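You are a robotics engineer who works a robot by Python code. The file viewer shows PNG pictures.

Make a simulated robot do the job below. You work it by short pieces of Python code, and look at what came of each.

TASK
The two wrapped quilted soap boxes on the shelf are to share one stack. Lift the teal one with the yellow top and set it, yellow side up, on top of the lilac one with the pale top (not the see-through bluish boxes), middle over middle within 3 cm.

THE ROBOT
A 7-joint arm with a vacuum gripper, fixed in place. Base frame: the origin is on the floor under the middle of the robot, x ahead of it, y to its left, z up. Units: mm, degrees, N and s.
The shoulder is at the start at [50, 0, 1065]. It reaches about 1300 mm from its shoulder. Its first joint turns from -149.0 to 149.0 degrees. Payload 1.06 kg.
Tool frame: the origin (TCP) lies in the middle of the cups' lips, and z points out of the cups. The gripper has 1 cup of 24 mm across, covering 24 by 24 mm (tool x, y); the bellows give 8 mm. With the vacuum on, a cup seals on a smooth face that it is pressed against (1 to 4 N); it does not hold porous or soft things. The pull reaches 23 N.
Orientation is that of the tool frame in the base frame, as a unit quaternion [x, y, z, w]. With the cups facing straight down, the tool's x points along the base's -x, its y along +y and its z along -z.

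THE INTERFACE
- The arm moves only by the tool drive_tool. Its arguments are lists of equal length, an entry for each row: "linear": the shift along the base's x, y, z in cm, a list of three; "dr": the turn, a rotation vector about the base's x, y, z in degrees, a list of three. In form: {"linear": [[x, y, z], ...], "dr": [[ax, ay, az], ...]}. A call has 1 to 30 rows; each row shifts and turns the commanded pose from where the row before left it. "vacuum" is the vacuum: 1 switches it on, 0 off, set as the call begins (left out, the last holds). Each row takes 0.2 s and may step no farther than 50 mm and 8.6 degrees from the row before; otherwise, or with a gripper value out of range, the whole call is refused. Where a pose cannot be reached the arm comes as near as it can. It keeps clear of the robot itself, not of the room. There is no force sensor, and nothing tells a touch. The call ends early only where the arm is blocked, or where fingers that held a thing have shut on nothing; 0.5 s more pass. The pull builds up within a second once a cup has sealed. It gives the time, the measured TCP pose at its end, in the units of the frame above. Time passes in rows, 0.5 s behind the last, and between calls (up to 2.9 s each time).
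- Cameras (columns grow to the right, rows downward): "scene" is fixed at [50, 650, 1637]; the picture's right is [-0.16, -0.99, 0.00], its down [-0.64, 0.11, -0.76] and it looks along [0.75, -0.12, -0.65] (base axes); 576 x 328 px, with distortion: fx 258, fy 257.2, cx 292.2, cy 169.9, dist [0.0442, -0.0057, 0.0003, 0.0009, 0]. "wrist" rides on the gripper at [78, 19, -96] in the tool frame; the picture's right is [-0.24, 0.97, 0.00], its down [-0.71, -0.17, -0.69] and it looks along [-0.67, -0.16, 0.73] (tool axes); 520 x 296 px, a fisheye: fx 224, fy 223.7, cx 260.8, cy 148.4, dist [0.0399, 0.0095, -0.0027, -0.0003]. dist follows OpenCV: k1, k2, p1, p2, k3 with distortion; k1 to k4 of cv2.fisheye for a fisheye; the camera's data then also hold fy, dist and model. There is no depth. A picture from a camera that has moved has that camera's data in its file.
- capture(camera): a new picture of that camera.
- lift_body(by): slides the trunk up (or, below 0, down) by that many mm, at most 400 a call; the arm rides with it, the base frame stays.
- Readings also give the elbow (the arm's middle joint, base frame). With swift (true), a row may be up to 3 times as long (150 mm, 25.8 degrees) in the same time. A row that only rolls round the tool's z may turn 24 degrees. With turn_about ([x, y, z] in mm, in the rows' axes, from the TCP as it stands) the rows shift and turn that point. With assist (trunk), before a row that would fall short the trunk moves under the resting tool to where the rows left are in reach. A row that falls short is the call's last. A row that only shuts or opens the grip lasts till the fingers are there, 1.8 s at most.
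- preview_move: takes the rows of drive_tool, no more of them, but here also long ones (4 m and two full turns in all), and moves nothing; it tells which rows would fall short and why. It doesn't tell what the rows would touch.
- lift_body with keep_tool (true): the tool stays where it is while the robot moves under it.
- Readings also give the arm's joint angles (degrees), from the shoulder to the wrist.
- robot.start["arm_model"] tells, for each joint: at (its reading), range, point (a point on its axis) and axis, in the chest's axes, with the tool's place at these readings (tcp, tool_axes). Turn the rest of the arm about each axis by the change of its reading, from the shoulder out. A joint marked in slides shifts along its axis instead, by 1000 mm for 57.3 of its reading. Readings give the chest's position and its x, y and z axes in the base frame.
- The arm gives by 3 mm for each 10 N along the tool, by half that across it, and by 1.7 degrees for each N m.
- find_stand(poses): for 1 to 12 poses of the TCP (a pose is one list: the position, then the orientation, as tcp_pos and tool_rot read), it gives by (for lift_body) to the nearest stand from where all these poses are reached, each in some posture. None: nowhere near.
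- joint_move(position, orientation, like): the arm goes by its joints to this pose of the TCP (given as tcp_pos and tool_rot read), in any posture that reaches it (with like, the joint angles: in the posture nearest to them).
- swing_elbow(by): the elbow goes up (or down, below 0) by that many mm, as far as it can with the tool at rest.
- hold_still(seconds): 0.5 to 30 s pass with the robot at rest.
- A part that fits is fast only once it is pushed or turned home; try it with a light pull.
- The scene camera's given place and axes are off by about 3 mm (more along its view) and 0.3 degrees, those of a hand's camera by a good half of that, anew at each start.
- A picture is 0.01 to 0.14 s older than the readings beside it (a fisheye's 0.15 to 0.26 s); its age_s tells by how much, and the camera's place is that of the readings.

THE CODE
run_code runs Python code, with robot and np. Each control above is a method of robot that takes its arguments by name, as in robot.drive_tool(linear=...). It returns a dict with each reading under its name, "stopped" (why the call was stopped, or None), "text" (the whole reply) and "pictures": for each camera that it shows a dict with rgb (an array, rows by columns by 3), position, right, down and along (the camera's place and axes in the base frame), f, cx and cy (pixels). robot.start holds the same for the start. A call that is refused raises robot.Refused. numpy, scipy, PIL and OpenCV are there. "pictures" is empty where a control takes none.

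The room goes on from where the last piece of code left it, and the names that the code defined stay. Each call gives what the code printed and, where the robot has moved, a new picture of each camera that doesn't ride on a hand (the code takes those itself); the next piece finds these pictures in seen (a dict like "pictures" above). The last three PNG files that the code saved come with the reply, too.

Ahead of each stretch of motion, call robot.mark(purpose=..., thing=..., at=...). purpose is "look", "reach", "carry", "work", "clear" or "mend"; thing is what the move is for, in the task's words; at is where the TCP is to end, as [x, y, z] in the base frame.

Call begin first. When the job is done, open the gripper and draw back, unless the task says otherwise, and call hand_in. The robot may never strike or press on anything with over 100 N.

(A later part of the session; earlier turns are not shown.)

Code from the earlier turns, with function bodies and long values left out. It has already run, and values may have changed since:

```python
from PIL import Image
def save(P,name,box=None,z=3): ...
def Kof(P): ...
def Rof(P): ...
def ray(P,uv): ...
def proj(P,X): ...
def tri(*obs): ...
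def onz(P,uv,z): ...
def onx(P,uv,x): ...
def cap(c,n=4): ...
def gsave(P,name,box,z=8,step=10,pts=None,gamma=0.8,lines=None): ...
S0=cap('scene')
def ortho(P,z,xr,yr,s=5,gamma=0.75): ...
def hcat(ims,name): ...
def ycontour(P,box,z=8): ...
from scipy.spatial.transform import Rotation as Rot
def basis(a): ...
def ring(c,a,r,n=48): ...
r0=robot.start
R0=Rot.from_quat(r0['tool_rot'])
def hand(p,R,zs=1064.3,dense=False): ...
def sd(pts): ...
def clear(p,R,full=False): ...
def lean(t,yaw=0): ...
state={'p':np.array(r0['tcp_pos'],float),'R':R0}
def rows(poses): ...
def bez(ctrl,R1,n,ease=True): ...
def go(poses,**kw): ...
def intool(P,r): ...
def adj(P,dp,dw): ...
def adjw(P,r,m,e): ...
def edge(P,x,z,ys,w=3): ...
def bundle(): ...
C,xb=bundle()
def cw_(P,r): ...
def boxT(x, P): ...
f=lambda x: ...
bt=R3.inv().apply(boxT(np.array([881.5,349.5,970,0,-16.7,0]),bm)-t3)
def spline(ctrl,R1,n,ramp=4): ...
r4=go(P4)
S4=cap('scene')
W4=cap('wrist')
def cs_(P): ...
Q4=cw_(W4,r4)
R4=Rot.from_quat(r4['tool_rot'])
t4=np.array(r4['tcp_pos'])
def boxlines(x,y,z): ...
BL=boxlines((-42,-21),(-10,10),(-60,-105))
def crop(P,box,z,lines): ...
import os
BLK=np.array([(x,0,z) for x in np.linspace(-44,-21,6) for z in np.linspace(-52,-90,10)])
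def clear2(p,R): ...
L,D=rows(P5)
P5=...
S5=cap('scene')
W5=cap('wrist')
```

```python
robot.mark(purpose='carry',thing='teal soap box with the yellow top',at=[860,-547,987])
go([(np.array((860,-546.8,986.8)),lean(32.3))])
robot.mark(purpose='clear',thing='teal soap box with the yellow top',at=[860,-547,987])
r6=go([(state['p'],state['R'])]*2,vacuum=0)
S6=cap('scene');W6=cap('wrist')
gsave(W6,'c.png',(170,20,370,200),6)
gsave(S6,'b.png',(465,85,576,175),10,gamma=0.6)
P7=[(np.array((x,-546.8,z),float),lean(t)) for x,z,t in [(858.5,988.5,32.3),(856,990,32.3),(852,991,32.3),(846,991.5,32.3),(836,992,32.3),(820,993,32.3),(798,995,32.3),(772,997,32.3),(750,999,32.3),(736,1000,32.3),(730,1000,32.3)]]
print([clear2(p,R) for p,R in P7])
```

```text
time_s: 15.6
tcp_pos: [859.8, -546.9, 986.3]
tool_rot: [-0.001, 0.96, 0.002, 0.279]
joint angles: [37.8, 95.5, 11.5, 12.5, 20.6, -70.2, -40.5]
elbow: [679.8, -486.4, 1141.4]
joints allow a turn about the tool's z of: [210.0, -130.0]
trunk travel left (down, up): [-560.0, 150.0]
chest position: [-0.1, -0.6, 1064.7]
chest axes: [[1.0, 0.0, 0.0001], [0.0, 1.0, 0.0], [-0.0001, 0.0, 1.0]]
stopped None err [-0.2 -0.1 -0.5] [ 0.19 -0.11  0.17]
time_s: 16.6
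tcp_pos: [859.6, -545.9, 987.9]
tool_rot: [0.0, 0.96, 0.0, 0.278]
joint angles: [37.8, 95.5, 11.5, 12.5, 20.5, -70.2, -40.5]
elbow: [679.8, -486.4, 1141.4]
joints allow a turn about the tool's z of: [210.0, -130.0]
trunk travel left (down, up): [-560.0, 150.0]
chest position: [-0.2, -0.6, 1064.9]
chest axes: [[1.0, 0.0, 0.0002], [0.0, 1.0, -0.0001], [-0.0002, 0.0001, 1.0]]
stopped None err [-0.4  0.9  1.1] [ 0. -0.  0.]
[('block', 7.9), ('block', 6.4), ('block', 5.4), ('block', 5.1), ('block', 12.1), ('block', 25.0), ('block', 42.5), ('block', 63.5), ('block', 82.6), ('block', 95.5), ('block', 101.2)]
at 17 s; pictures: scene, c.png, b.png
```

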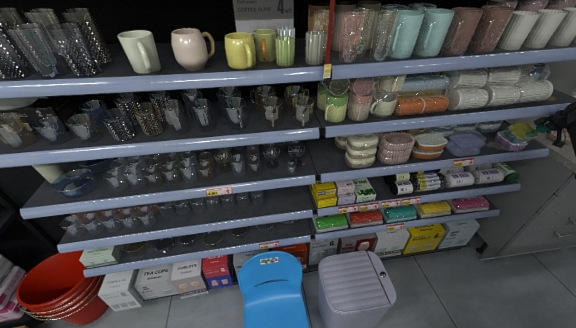

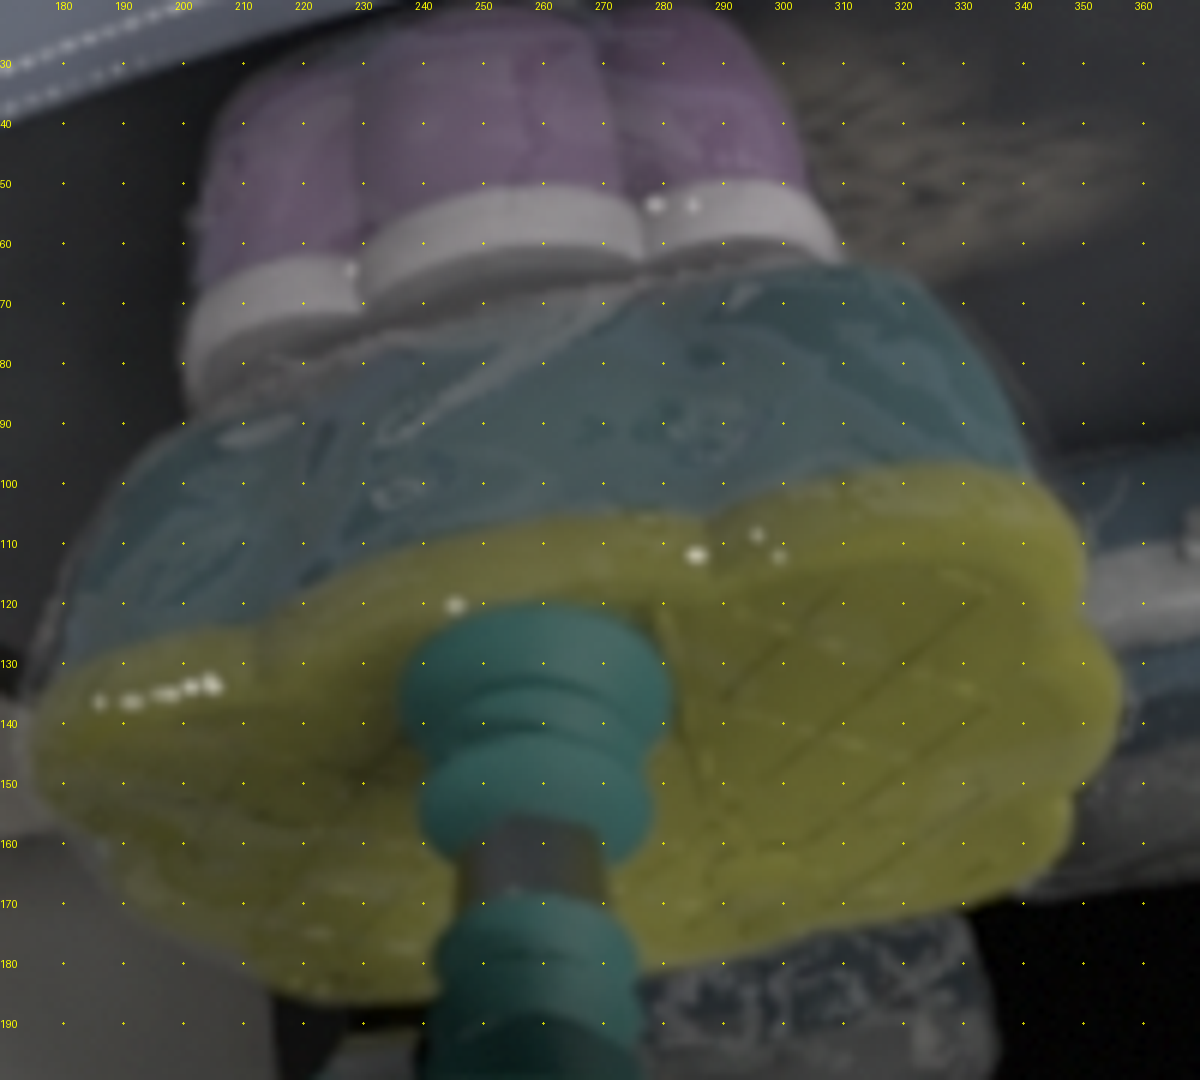

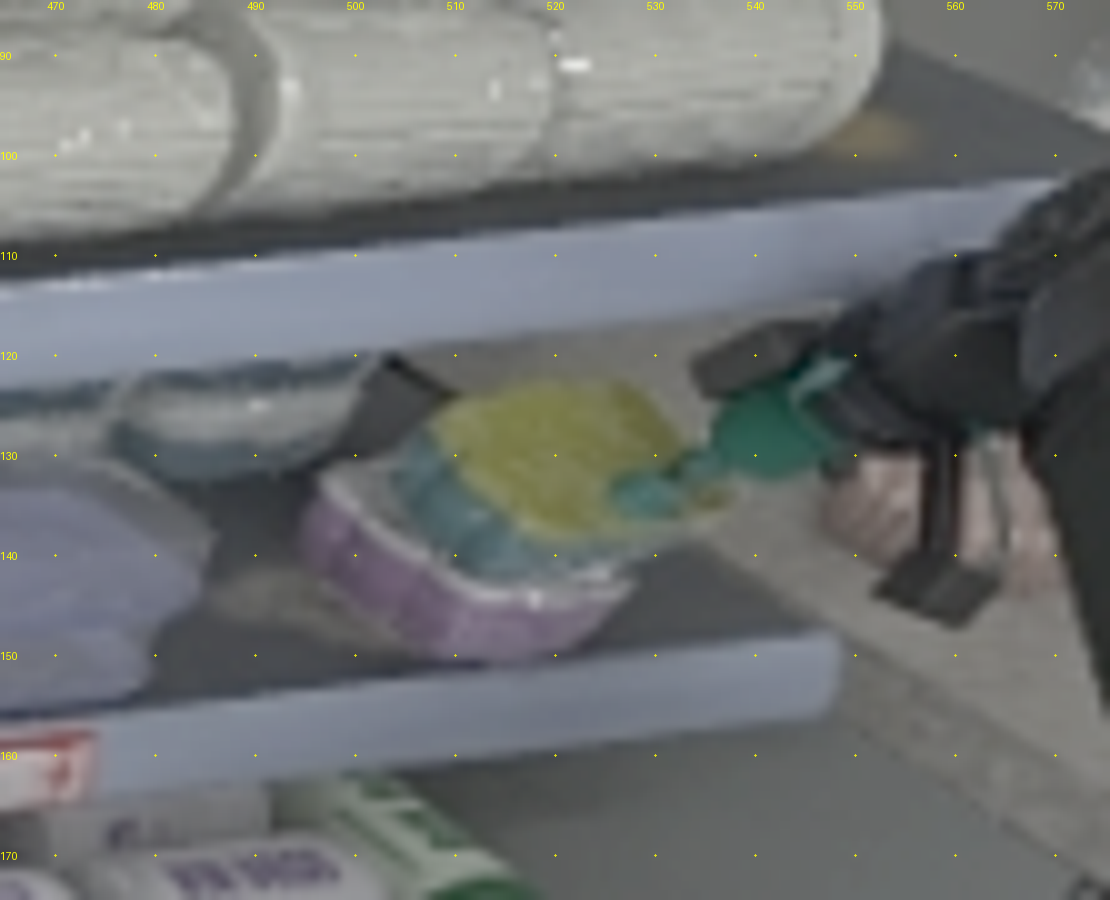

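```python
P7=[(np.array((x,-546.8,z),float),lean(t)) for x,z,t in [(860,988.3,32.5),(860,989.8,32.8),(859.5,991.2,33),(858.5,992.3,33),(857,992.6,33)]]
c=[clear2(p,R) for p,R in P7];print(c)
assert min(v for k,v in c)>3.5
robot.mark(purpose='clear',thing='teal soap box with the yellow top',at=[740,-547,1030])
r7=go(P7)
S7=cap('scene');W7=cap('wrist')
gsave(W7,'c.png',(170,10,370,200),6)
gsave(S7,'b.png',(465,85,576,175),10,gamma=0.6)
```

```text
[('block', 8.2), ('block', 6.7), ('block', 5.4), ('block', 4.3), ('block', 4.0)]
time_s: 17.9
tcp_pos: [858.6, -547.7, 991.2]
tool_rot: [-0.001, 0.959, 0.001, 0.282]
joint angles: [37.9, 95.8, 11.4, 12.4, 20.8, -70.1, -40.7]
elbow: [676.9, -483.4, 1144.8]
joints allow a turn about the tool's z of: [210.0, -130.0]
trunk travel left (down, up): [-560.0, 150.0]
chest position: [0.0, -0.6, 1064.9]
chest axes: [[1.0, 0.0, 0.0], [0.0, 1.0, 0.0], [0.0, 0.0, 1.0]]
stopped None err [ 1.6 -0.9 -1.4] [0.08 0.23 0.14]
at 18 s; pictures: scene, c.png, b.png
```

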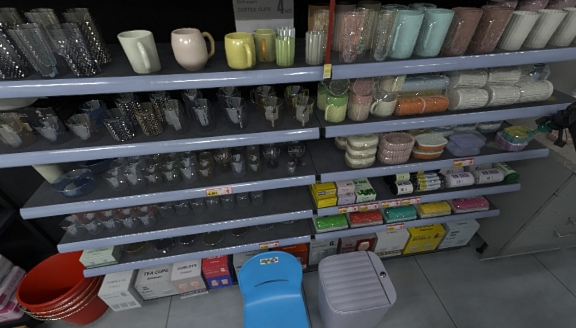

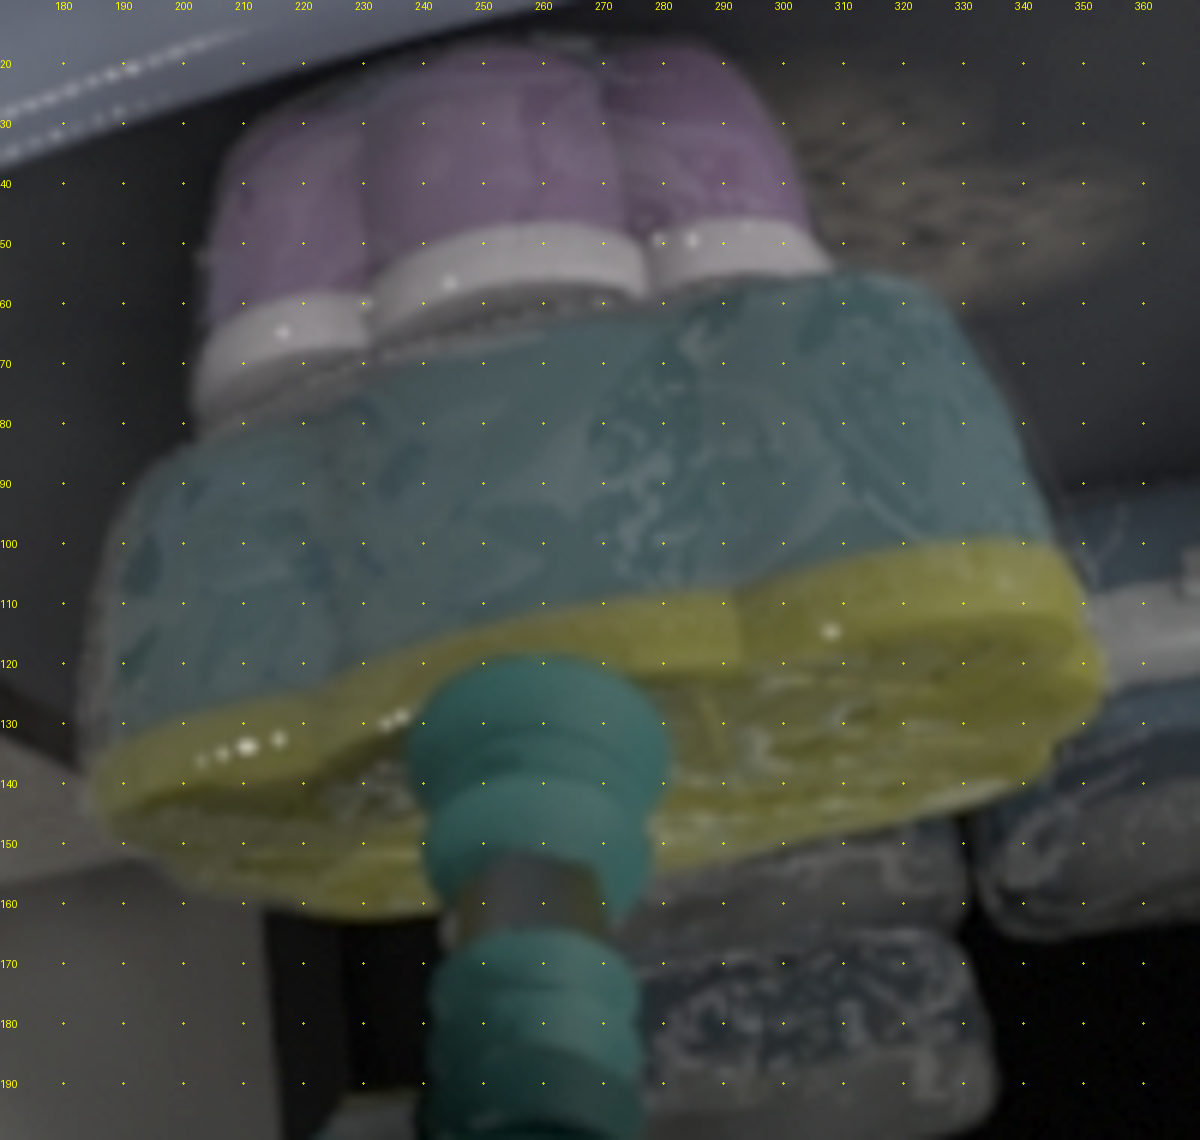

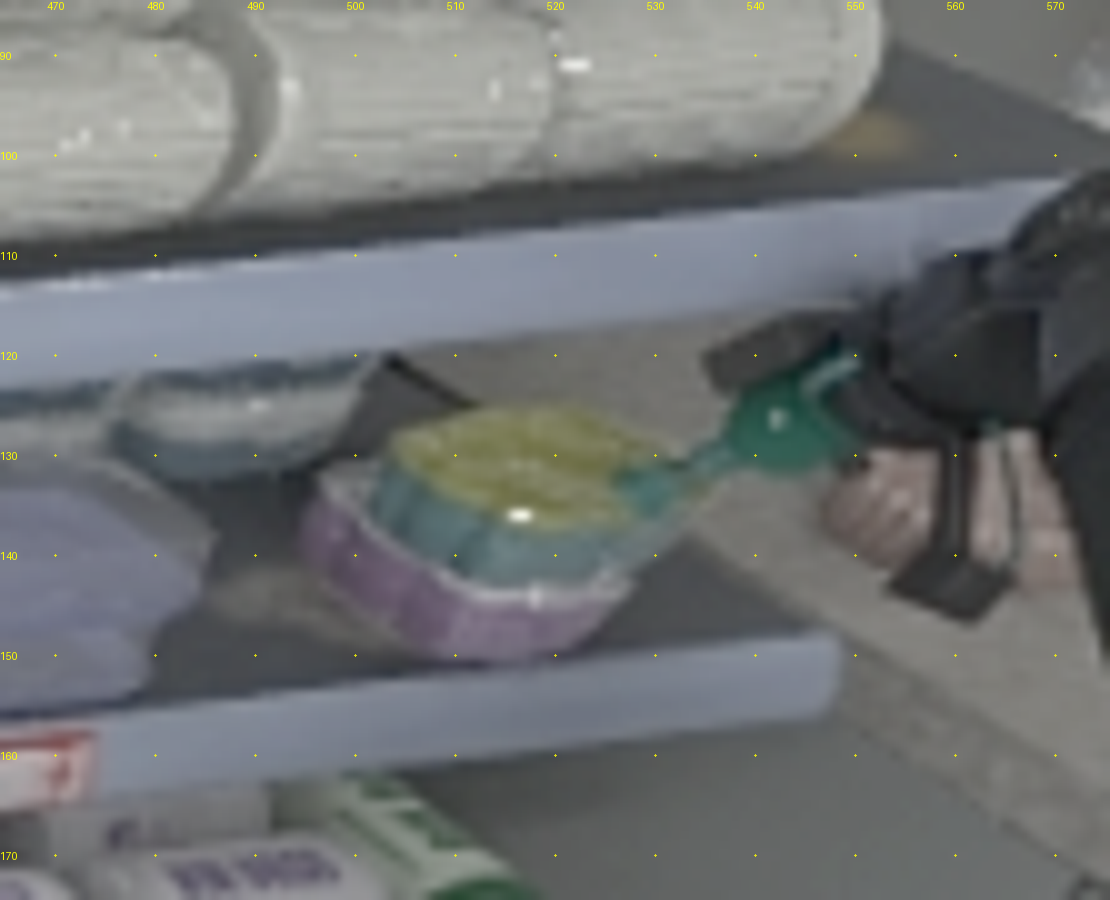

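```python
Q7=cw_(W7,r7)
for z in (938,941,944):
    print(z,'lilac front',onz(Q7,(254,57.5),z).round(1),'notches',onz(Q7,[(231,68),(277,60)],z).round(1).tolist())
for z in (982,986,990):
    print(z,'teal notches',onz(Q7,[(225,135),(293,122)],z).round(1).tolist(),'far',onz(Q7,(280,155),z).round(1),'ends',onz(Q7,[(354,123),(190,150)],z).round(1).tolist())
hcat([ortho(C['S'],941,(820,1020),(-640,-440),4),ortho(cs_(S7),985,(820,1020),(-640,-440),4)],'a.png')
P8=[(np.array((x,-546.8,z),float),lean(t)) for x,z,t in [(852,992.8,33),(843,993,33),(828,994.5,32.5),(808,998,31.5),(785,1004,30),(764,1011,28.5),(749,1017,27.5),(742,1020,27)]]
print([clear2(p,R) for p,R in P8])
```

```text
938 lilac front [ 860.5 -543.6  938. ] notches [[865.9, -561.4, 938.0], [868.8, -529.2, 938.0]]
941 lilac front [ 856.6 -543.1  941. ] notches [[861.9, -560.2, 941.0], [864.7, -529.1, 941.0]]
944 lilac front [ 852.8 -542.5  944. ] notches [[857.9, -559.1, 944.0], [860.6, -529.1, 944.0]]
982 teal notches [[877.4, -573.1, 982.0], [877.3, -526.8, 982.0]] far [ 969.7 -546.1  982. ] ends [[902.7, -480.8, 982.0], [895.6, -610.1, 982.0]]
986 teal notches [[866.4, -569.4, 986.0], [866.3, -526.8, 986.0]] far [ 951.2 -544.6  986. ] ends [[889.6, -484.5, 986.0], [883.1, -603.4, 986.0]]
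990 teal notches [[855.4, -565.7, 990.0], [855.2, -526.8, 990.0]] far [ 932.8 -543.   990. ] ends [[876.6, -488.3, 990.0], [870.6, -596.7, 990.0]]
[('block', 3.8), ('block', 6.6), ('block', 17.7), ('block', 31.5), ('block', 46.6), ('block', 61.4), ('block', 73.6), ('block', 79.5)]
at 18 s; pictures: a.png
```

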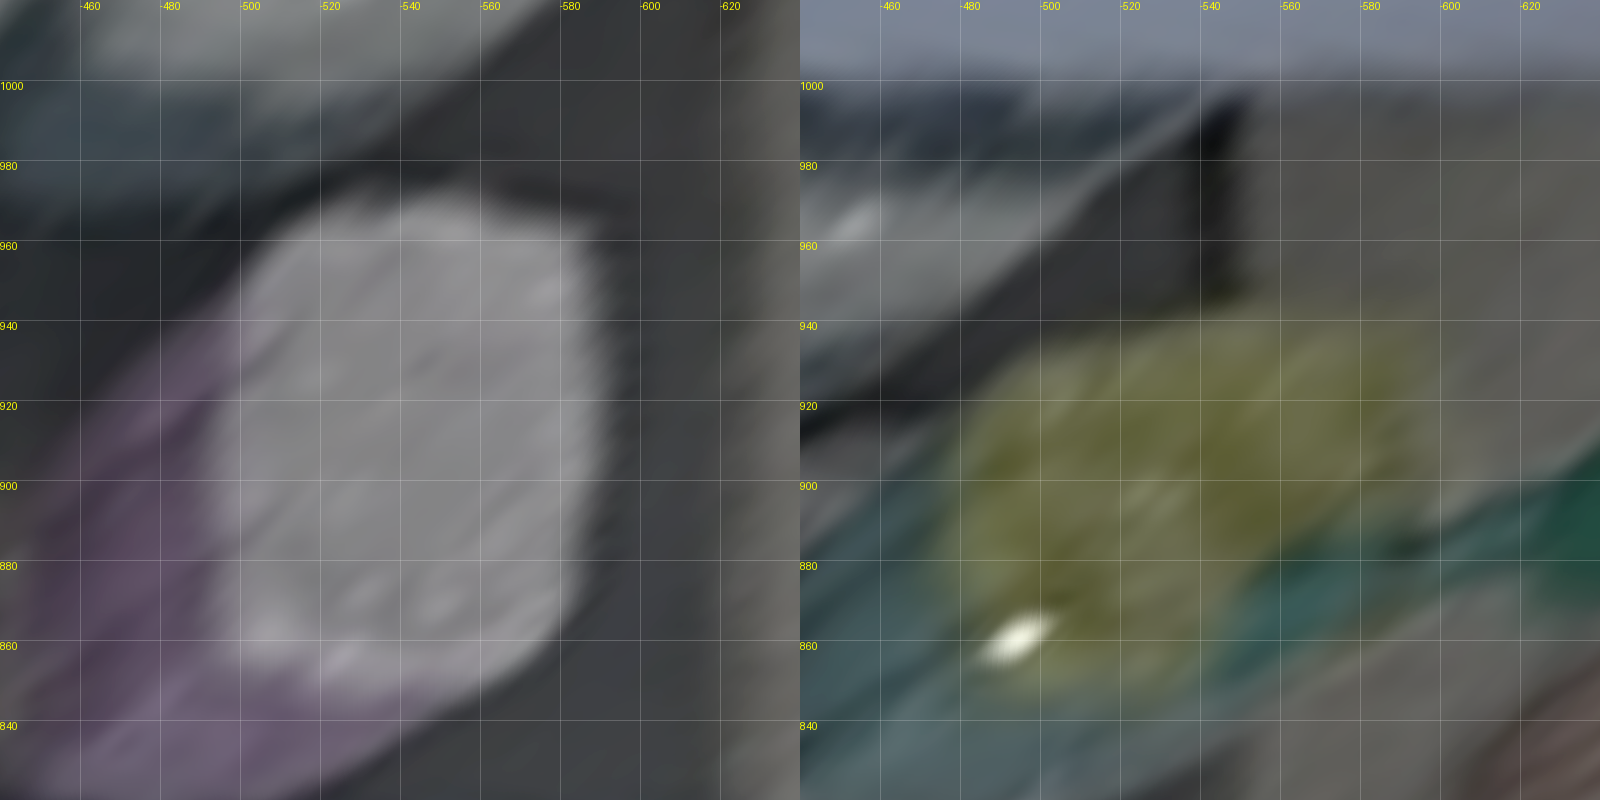

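```python
robot.mark(purpose='clear',thing='teal soap box with the yellow top',at=[742,-547,1020])
r8=go(P8)
S8=cap('scene');W8=cap('wrist');Q8=cw_(W8,r8)
save(np.ascontiguousarray(W8['rgb'][::-1,::-1]),'w.png')
hcat([ortho(C['S'],942,(820,1020),(-640,-440),3),ortho(cs_(S8),986,(820,1020),(-640,-440),3),ortho(Q8,987,(820,1020),(-640,-440),3)],'a.png')
save(np.vstack([S0['rgb'][0:200,230:576],S8['rgb'][0:200,230:576]]),'b.png',z=4)
```

```text
time_s: 20.0
tcp_pos: [743.6, -547.6, 1018.9]
tool_rot: [-0.001, 0.972, 0.0, 0.235]
joint angles: [42.2, 98.8, 9.4, 10.4, 18.4, -78.5, -42.7]
elbow: [581.3, -478.3, 1175.6]
joints allow a turn about the tool's z of: [210.0, -130.0]
trunk travel left (down, up): [-560.0, 150.0]
chest position: [0.1, -0.6, 1064.9]
chest axes: [[1.0, 0.0, -0.0001], [0.0, 1.0, 0.0], [0.0001, 0.0, 1.0]]
stopped None err [ 1.6 -0.8 -1.1] [-0.03 -0.18  0.11]
at 20 s; pictures: scene, w.png, a.png, b.png
```

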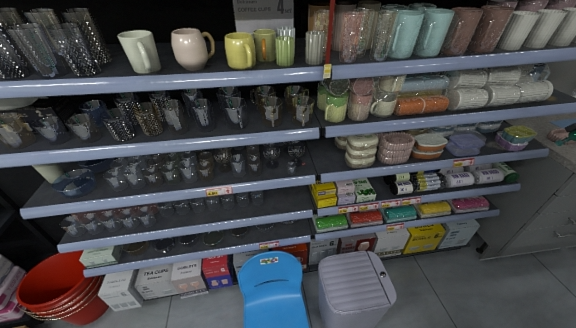

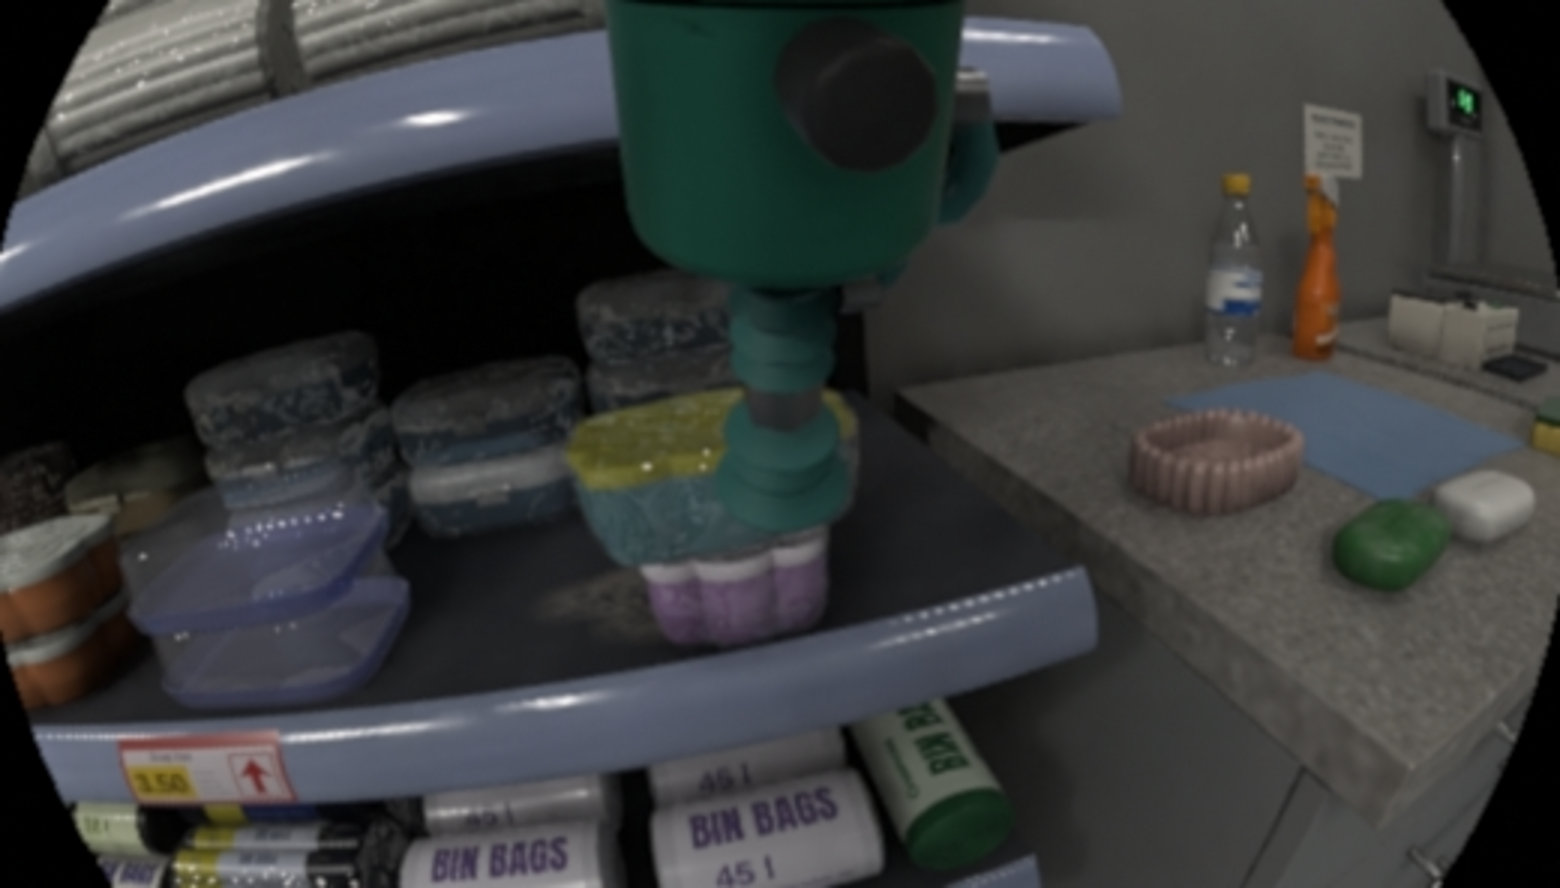

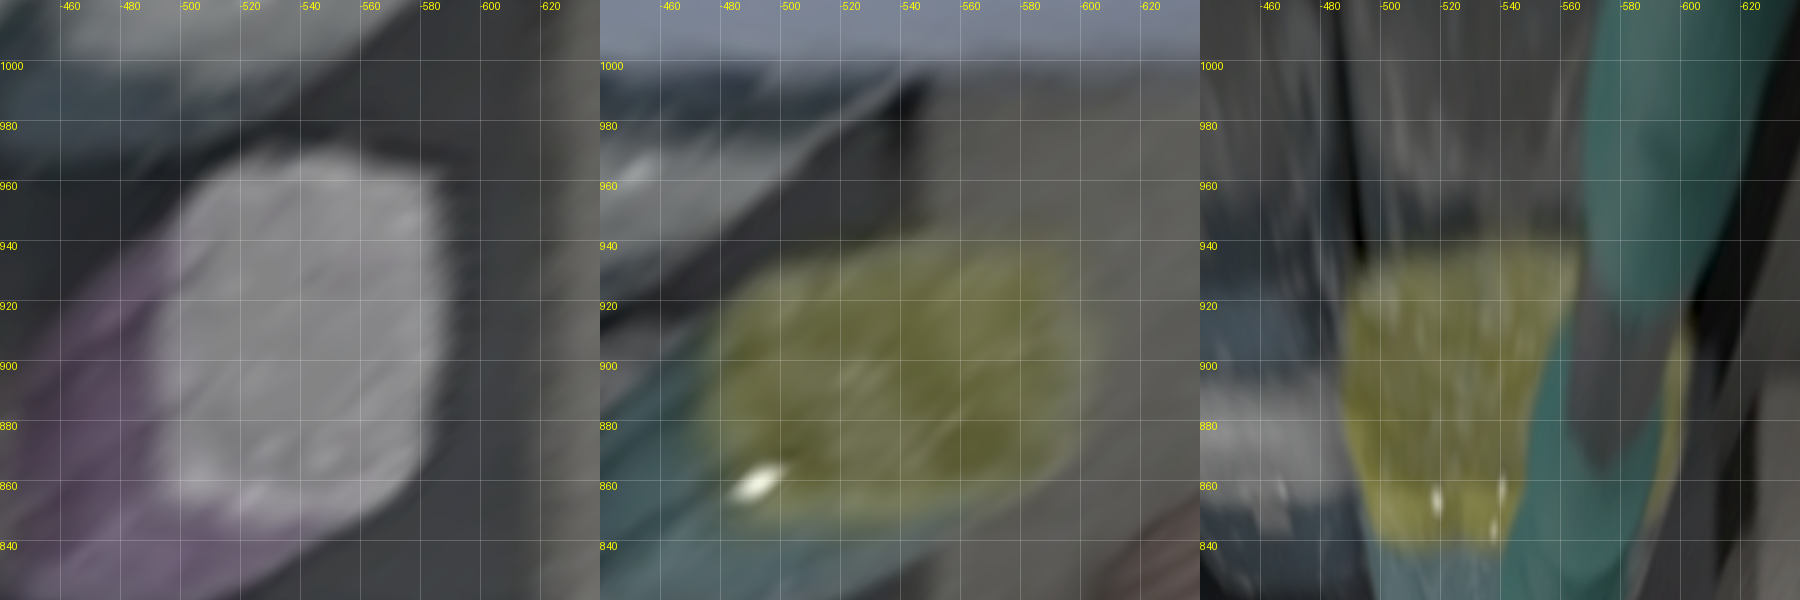

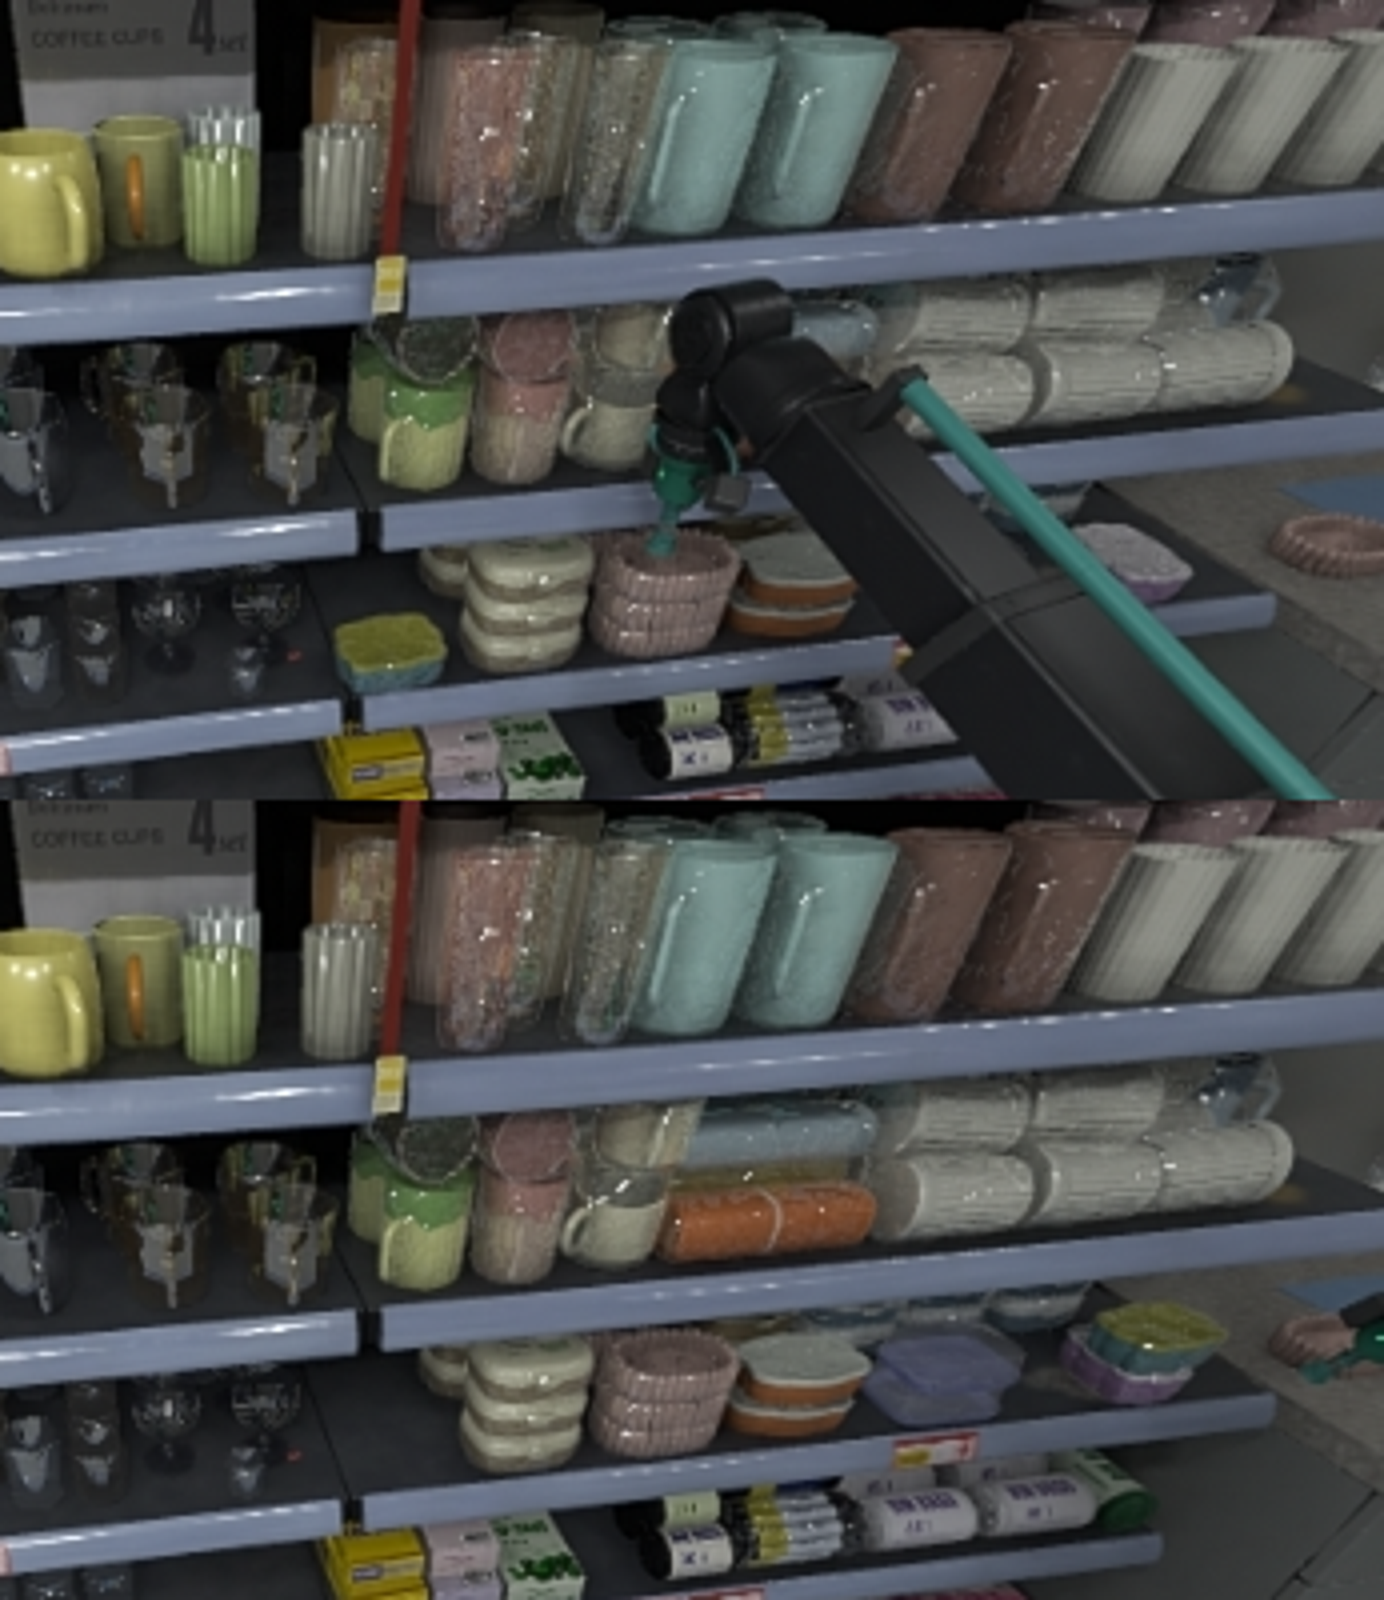

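Request:
hand_in()

```text
Handed in.
```

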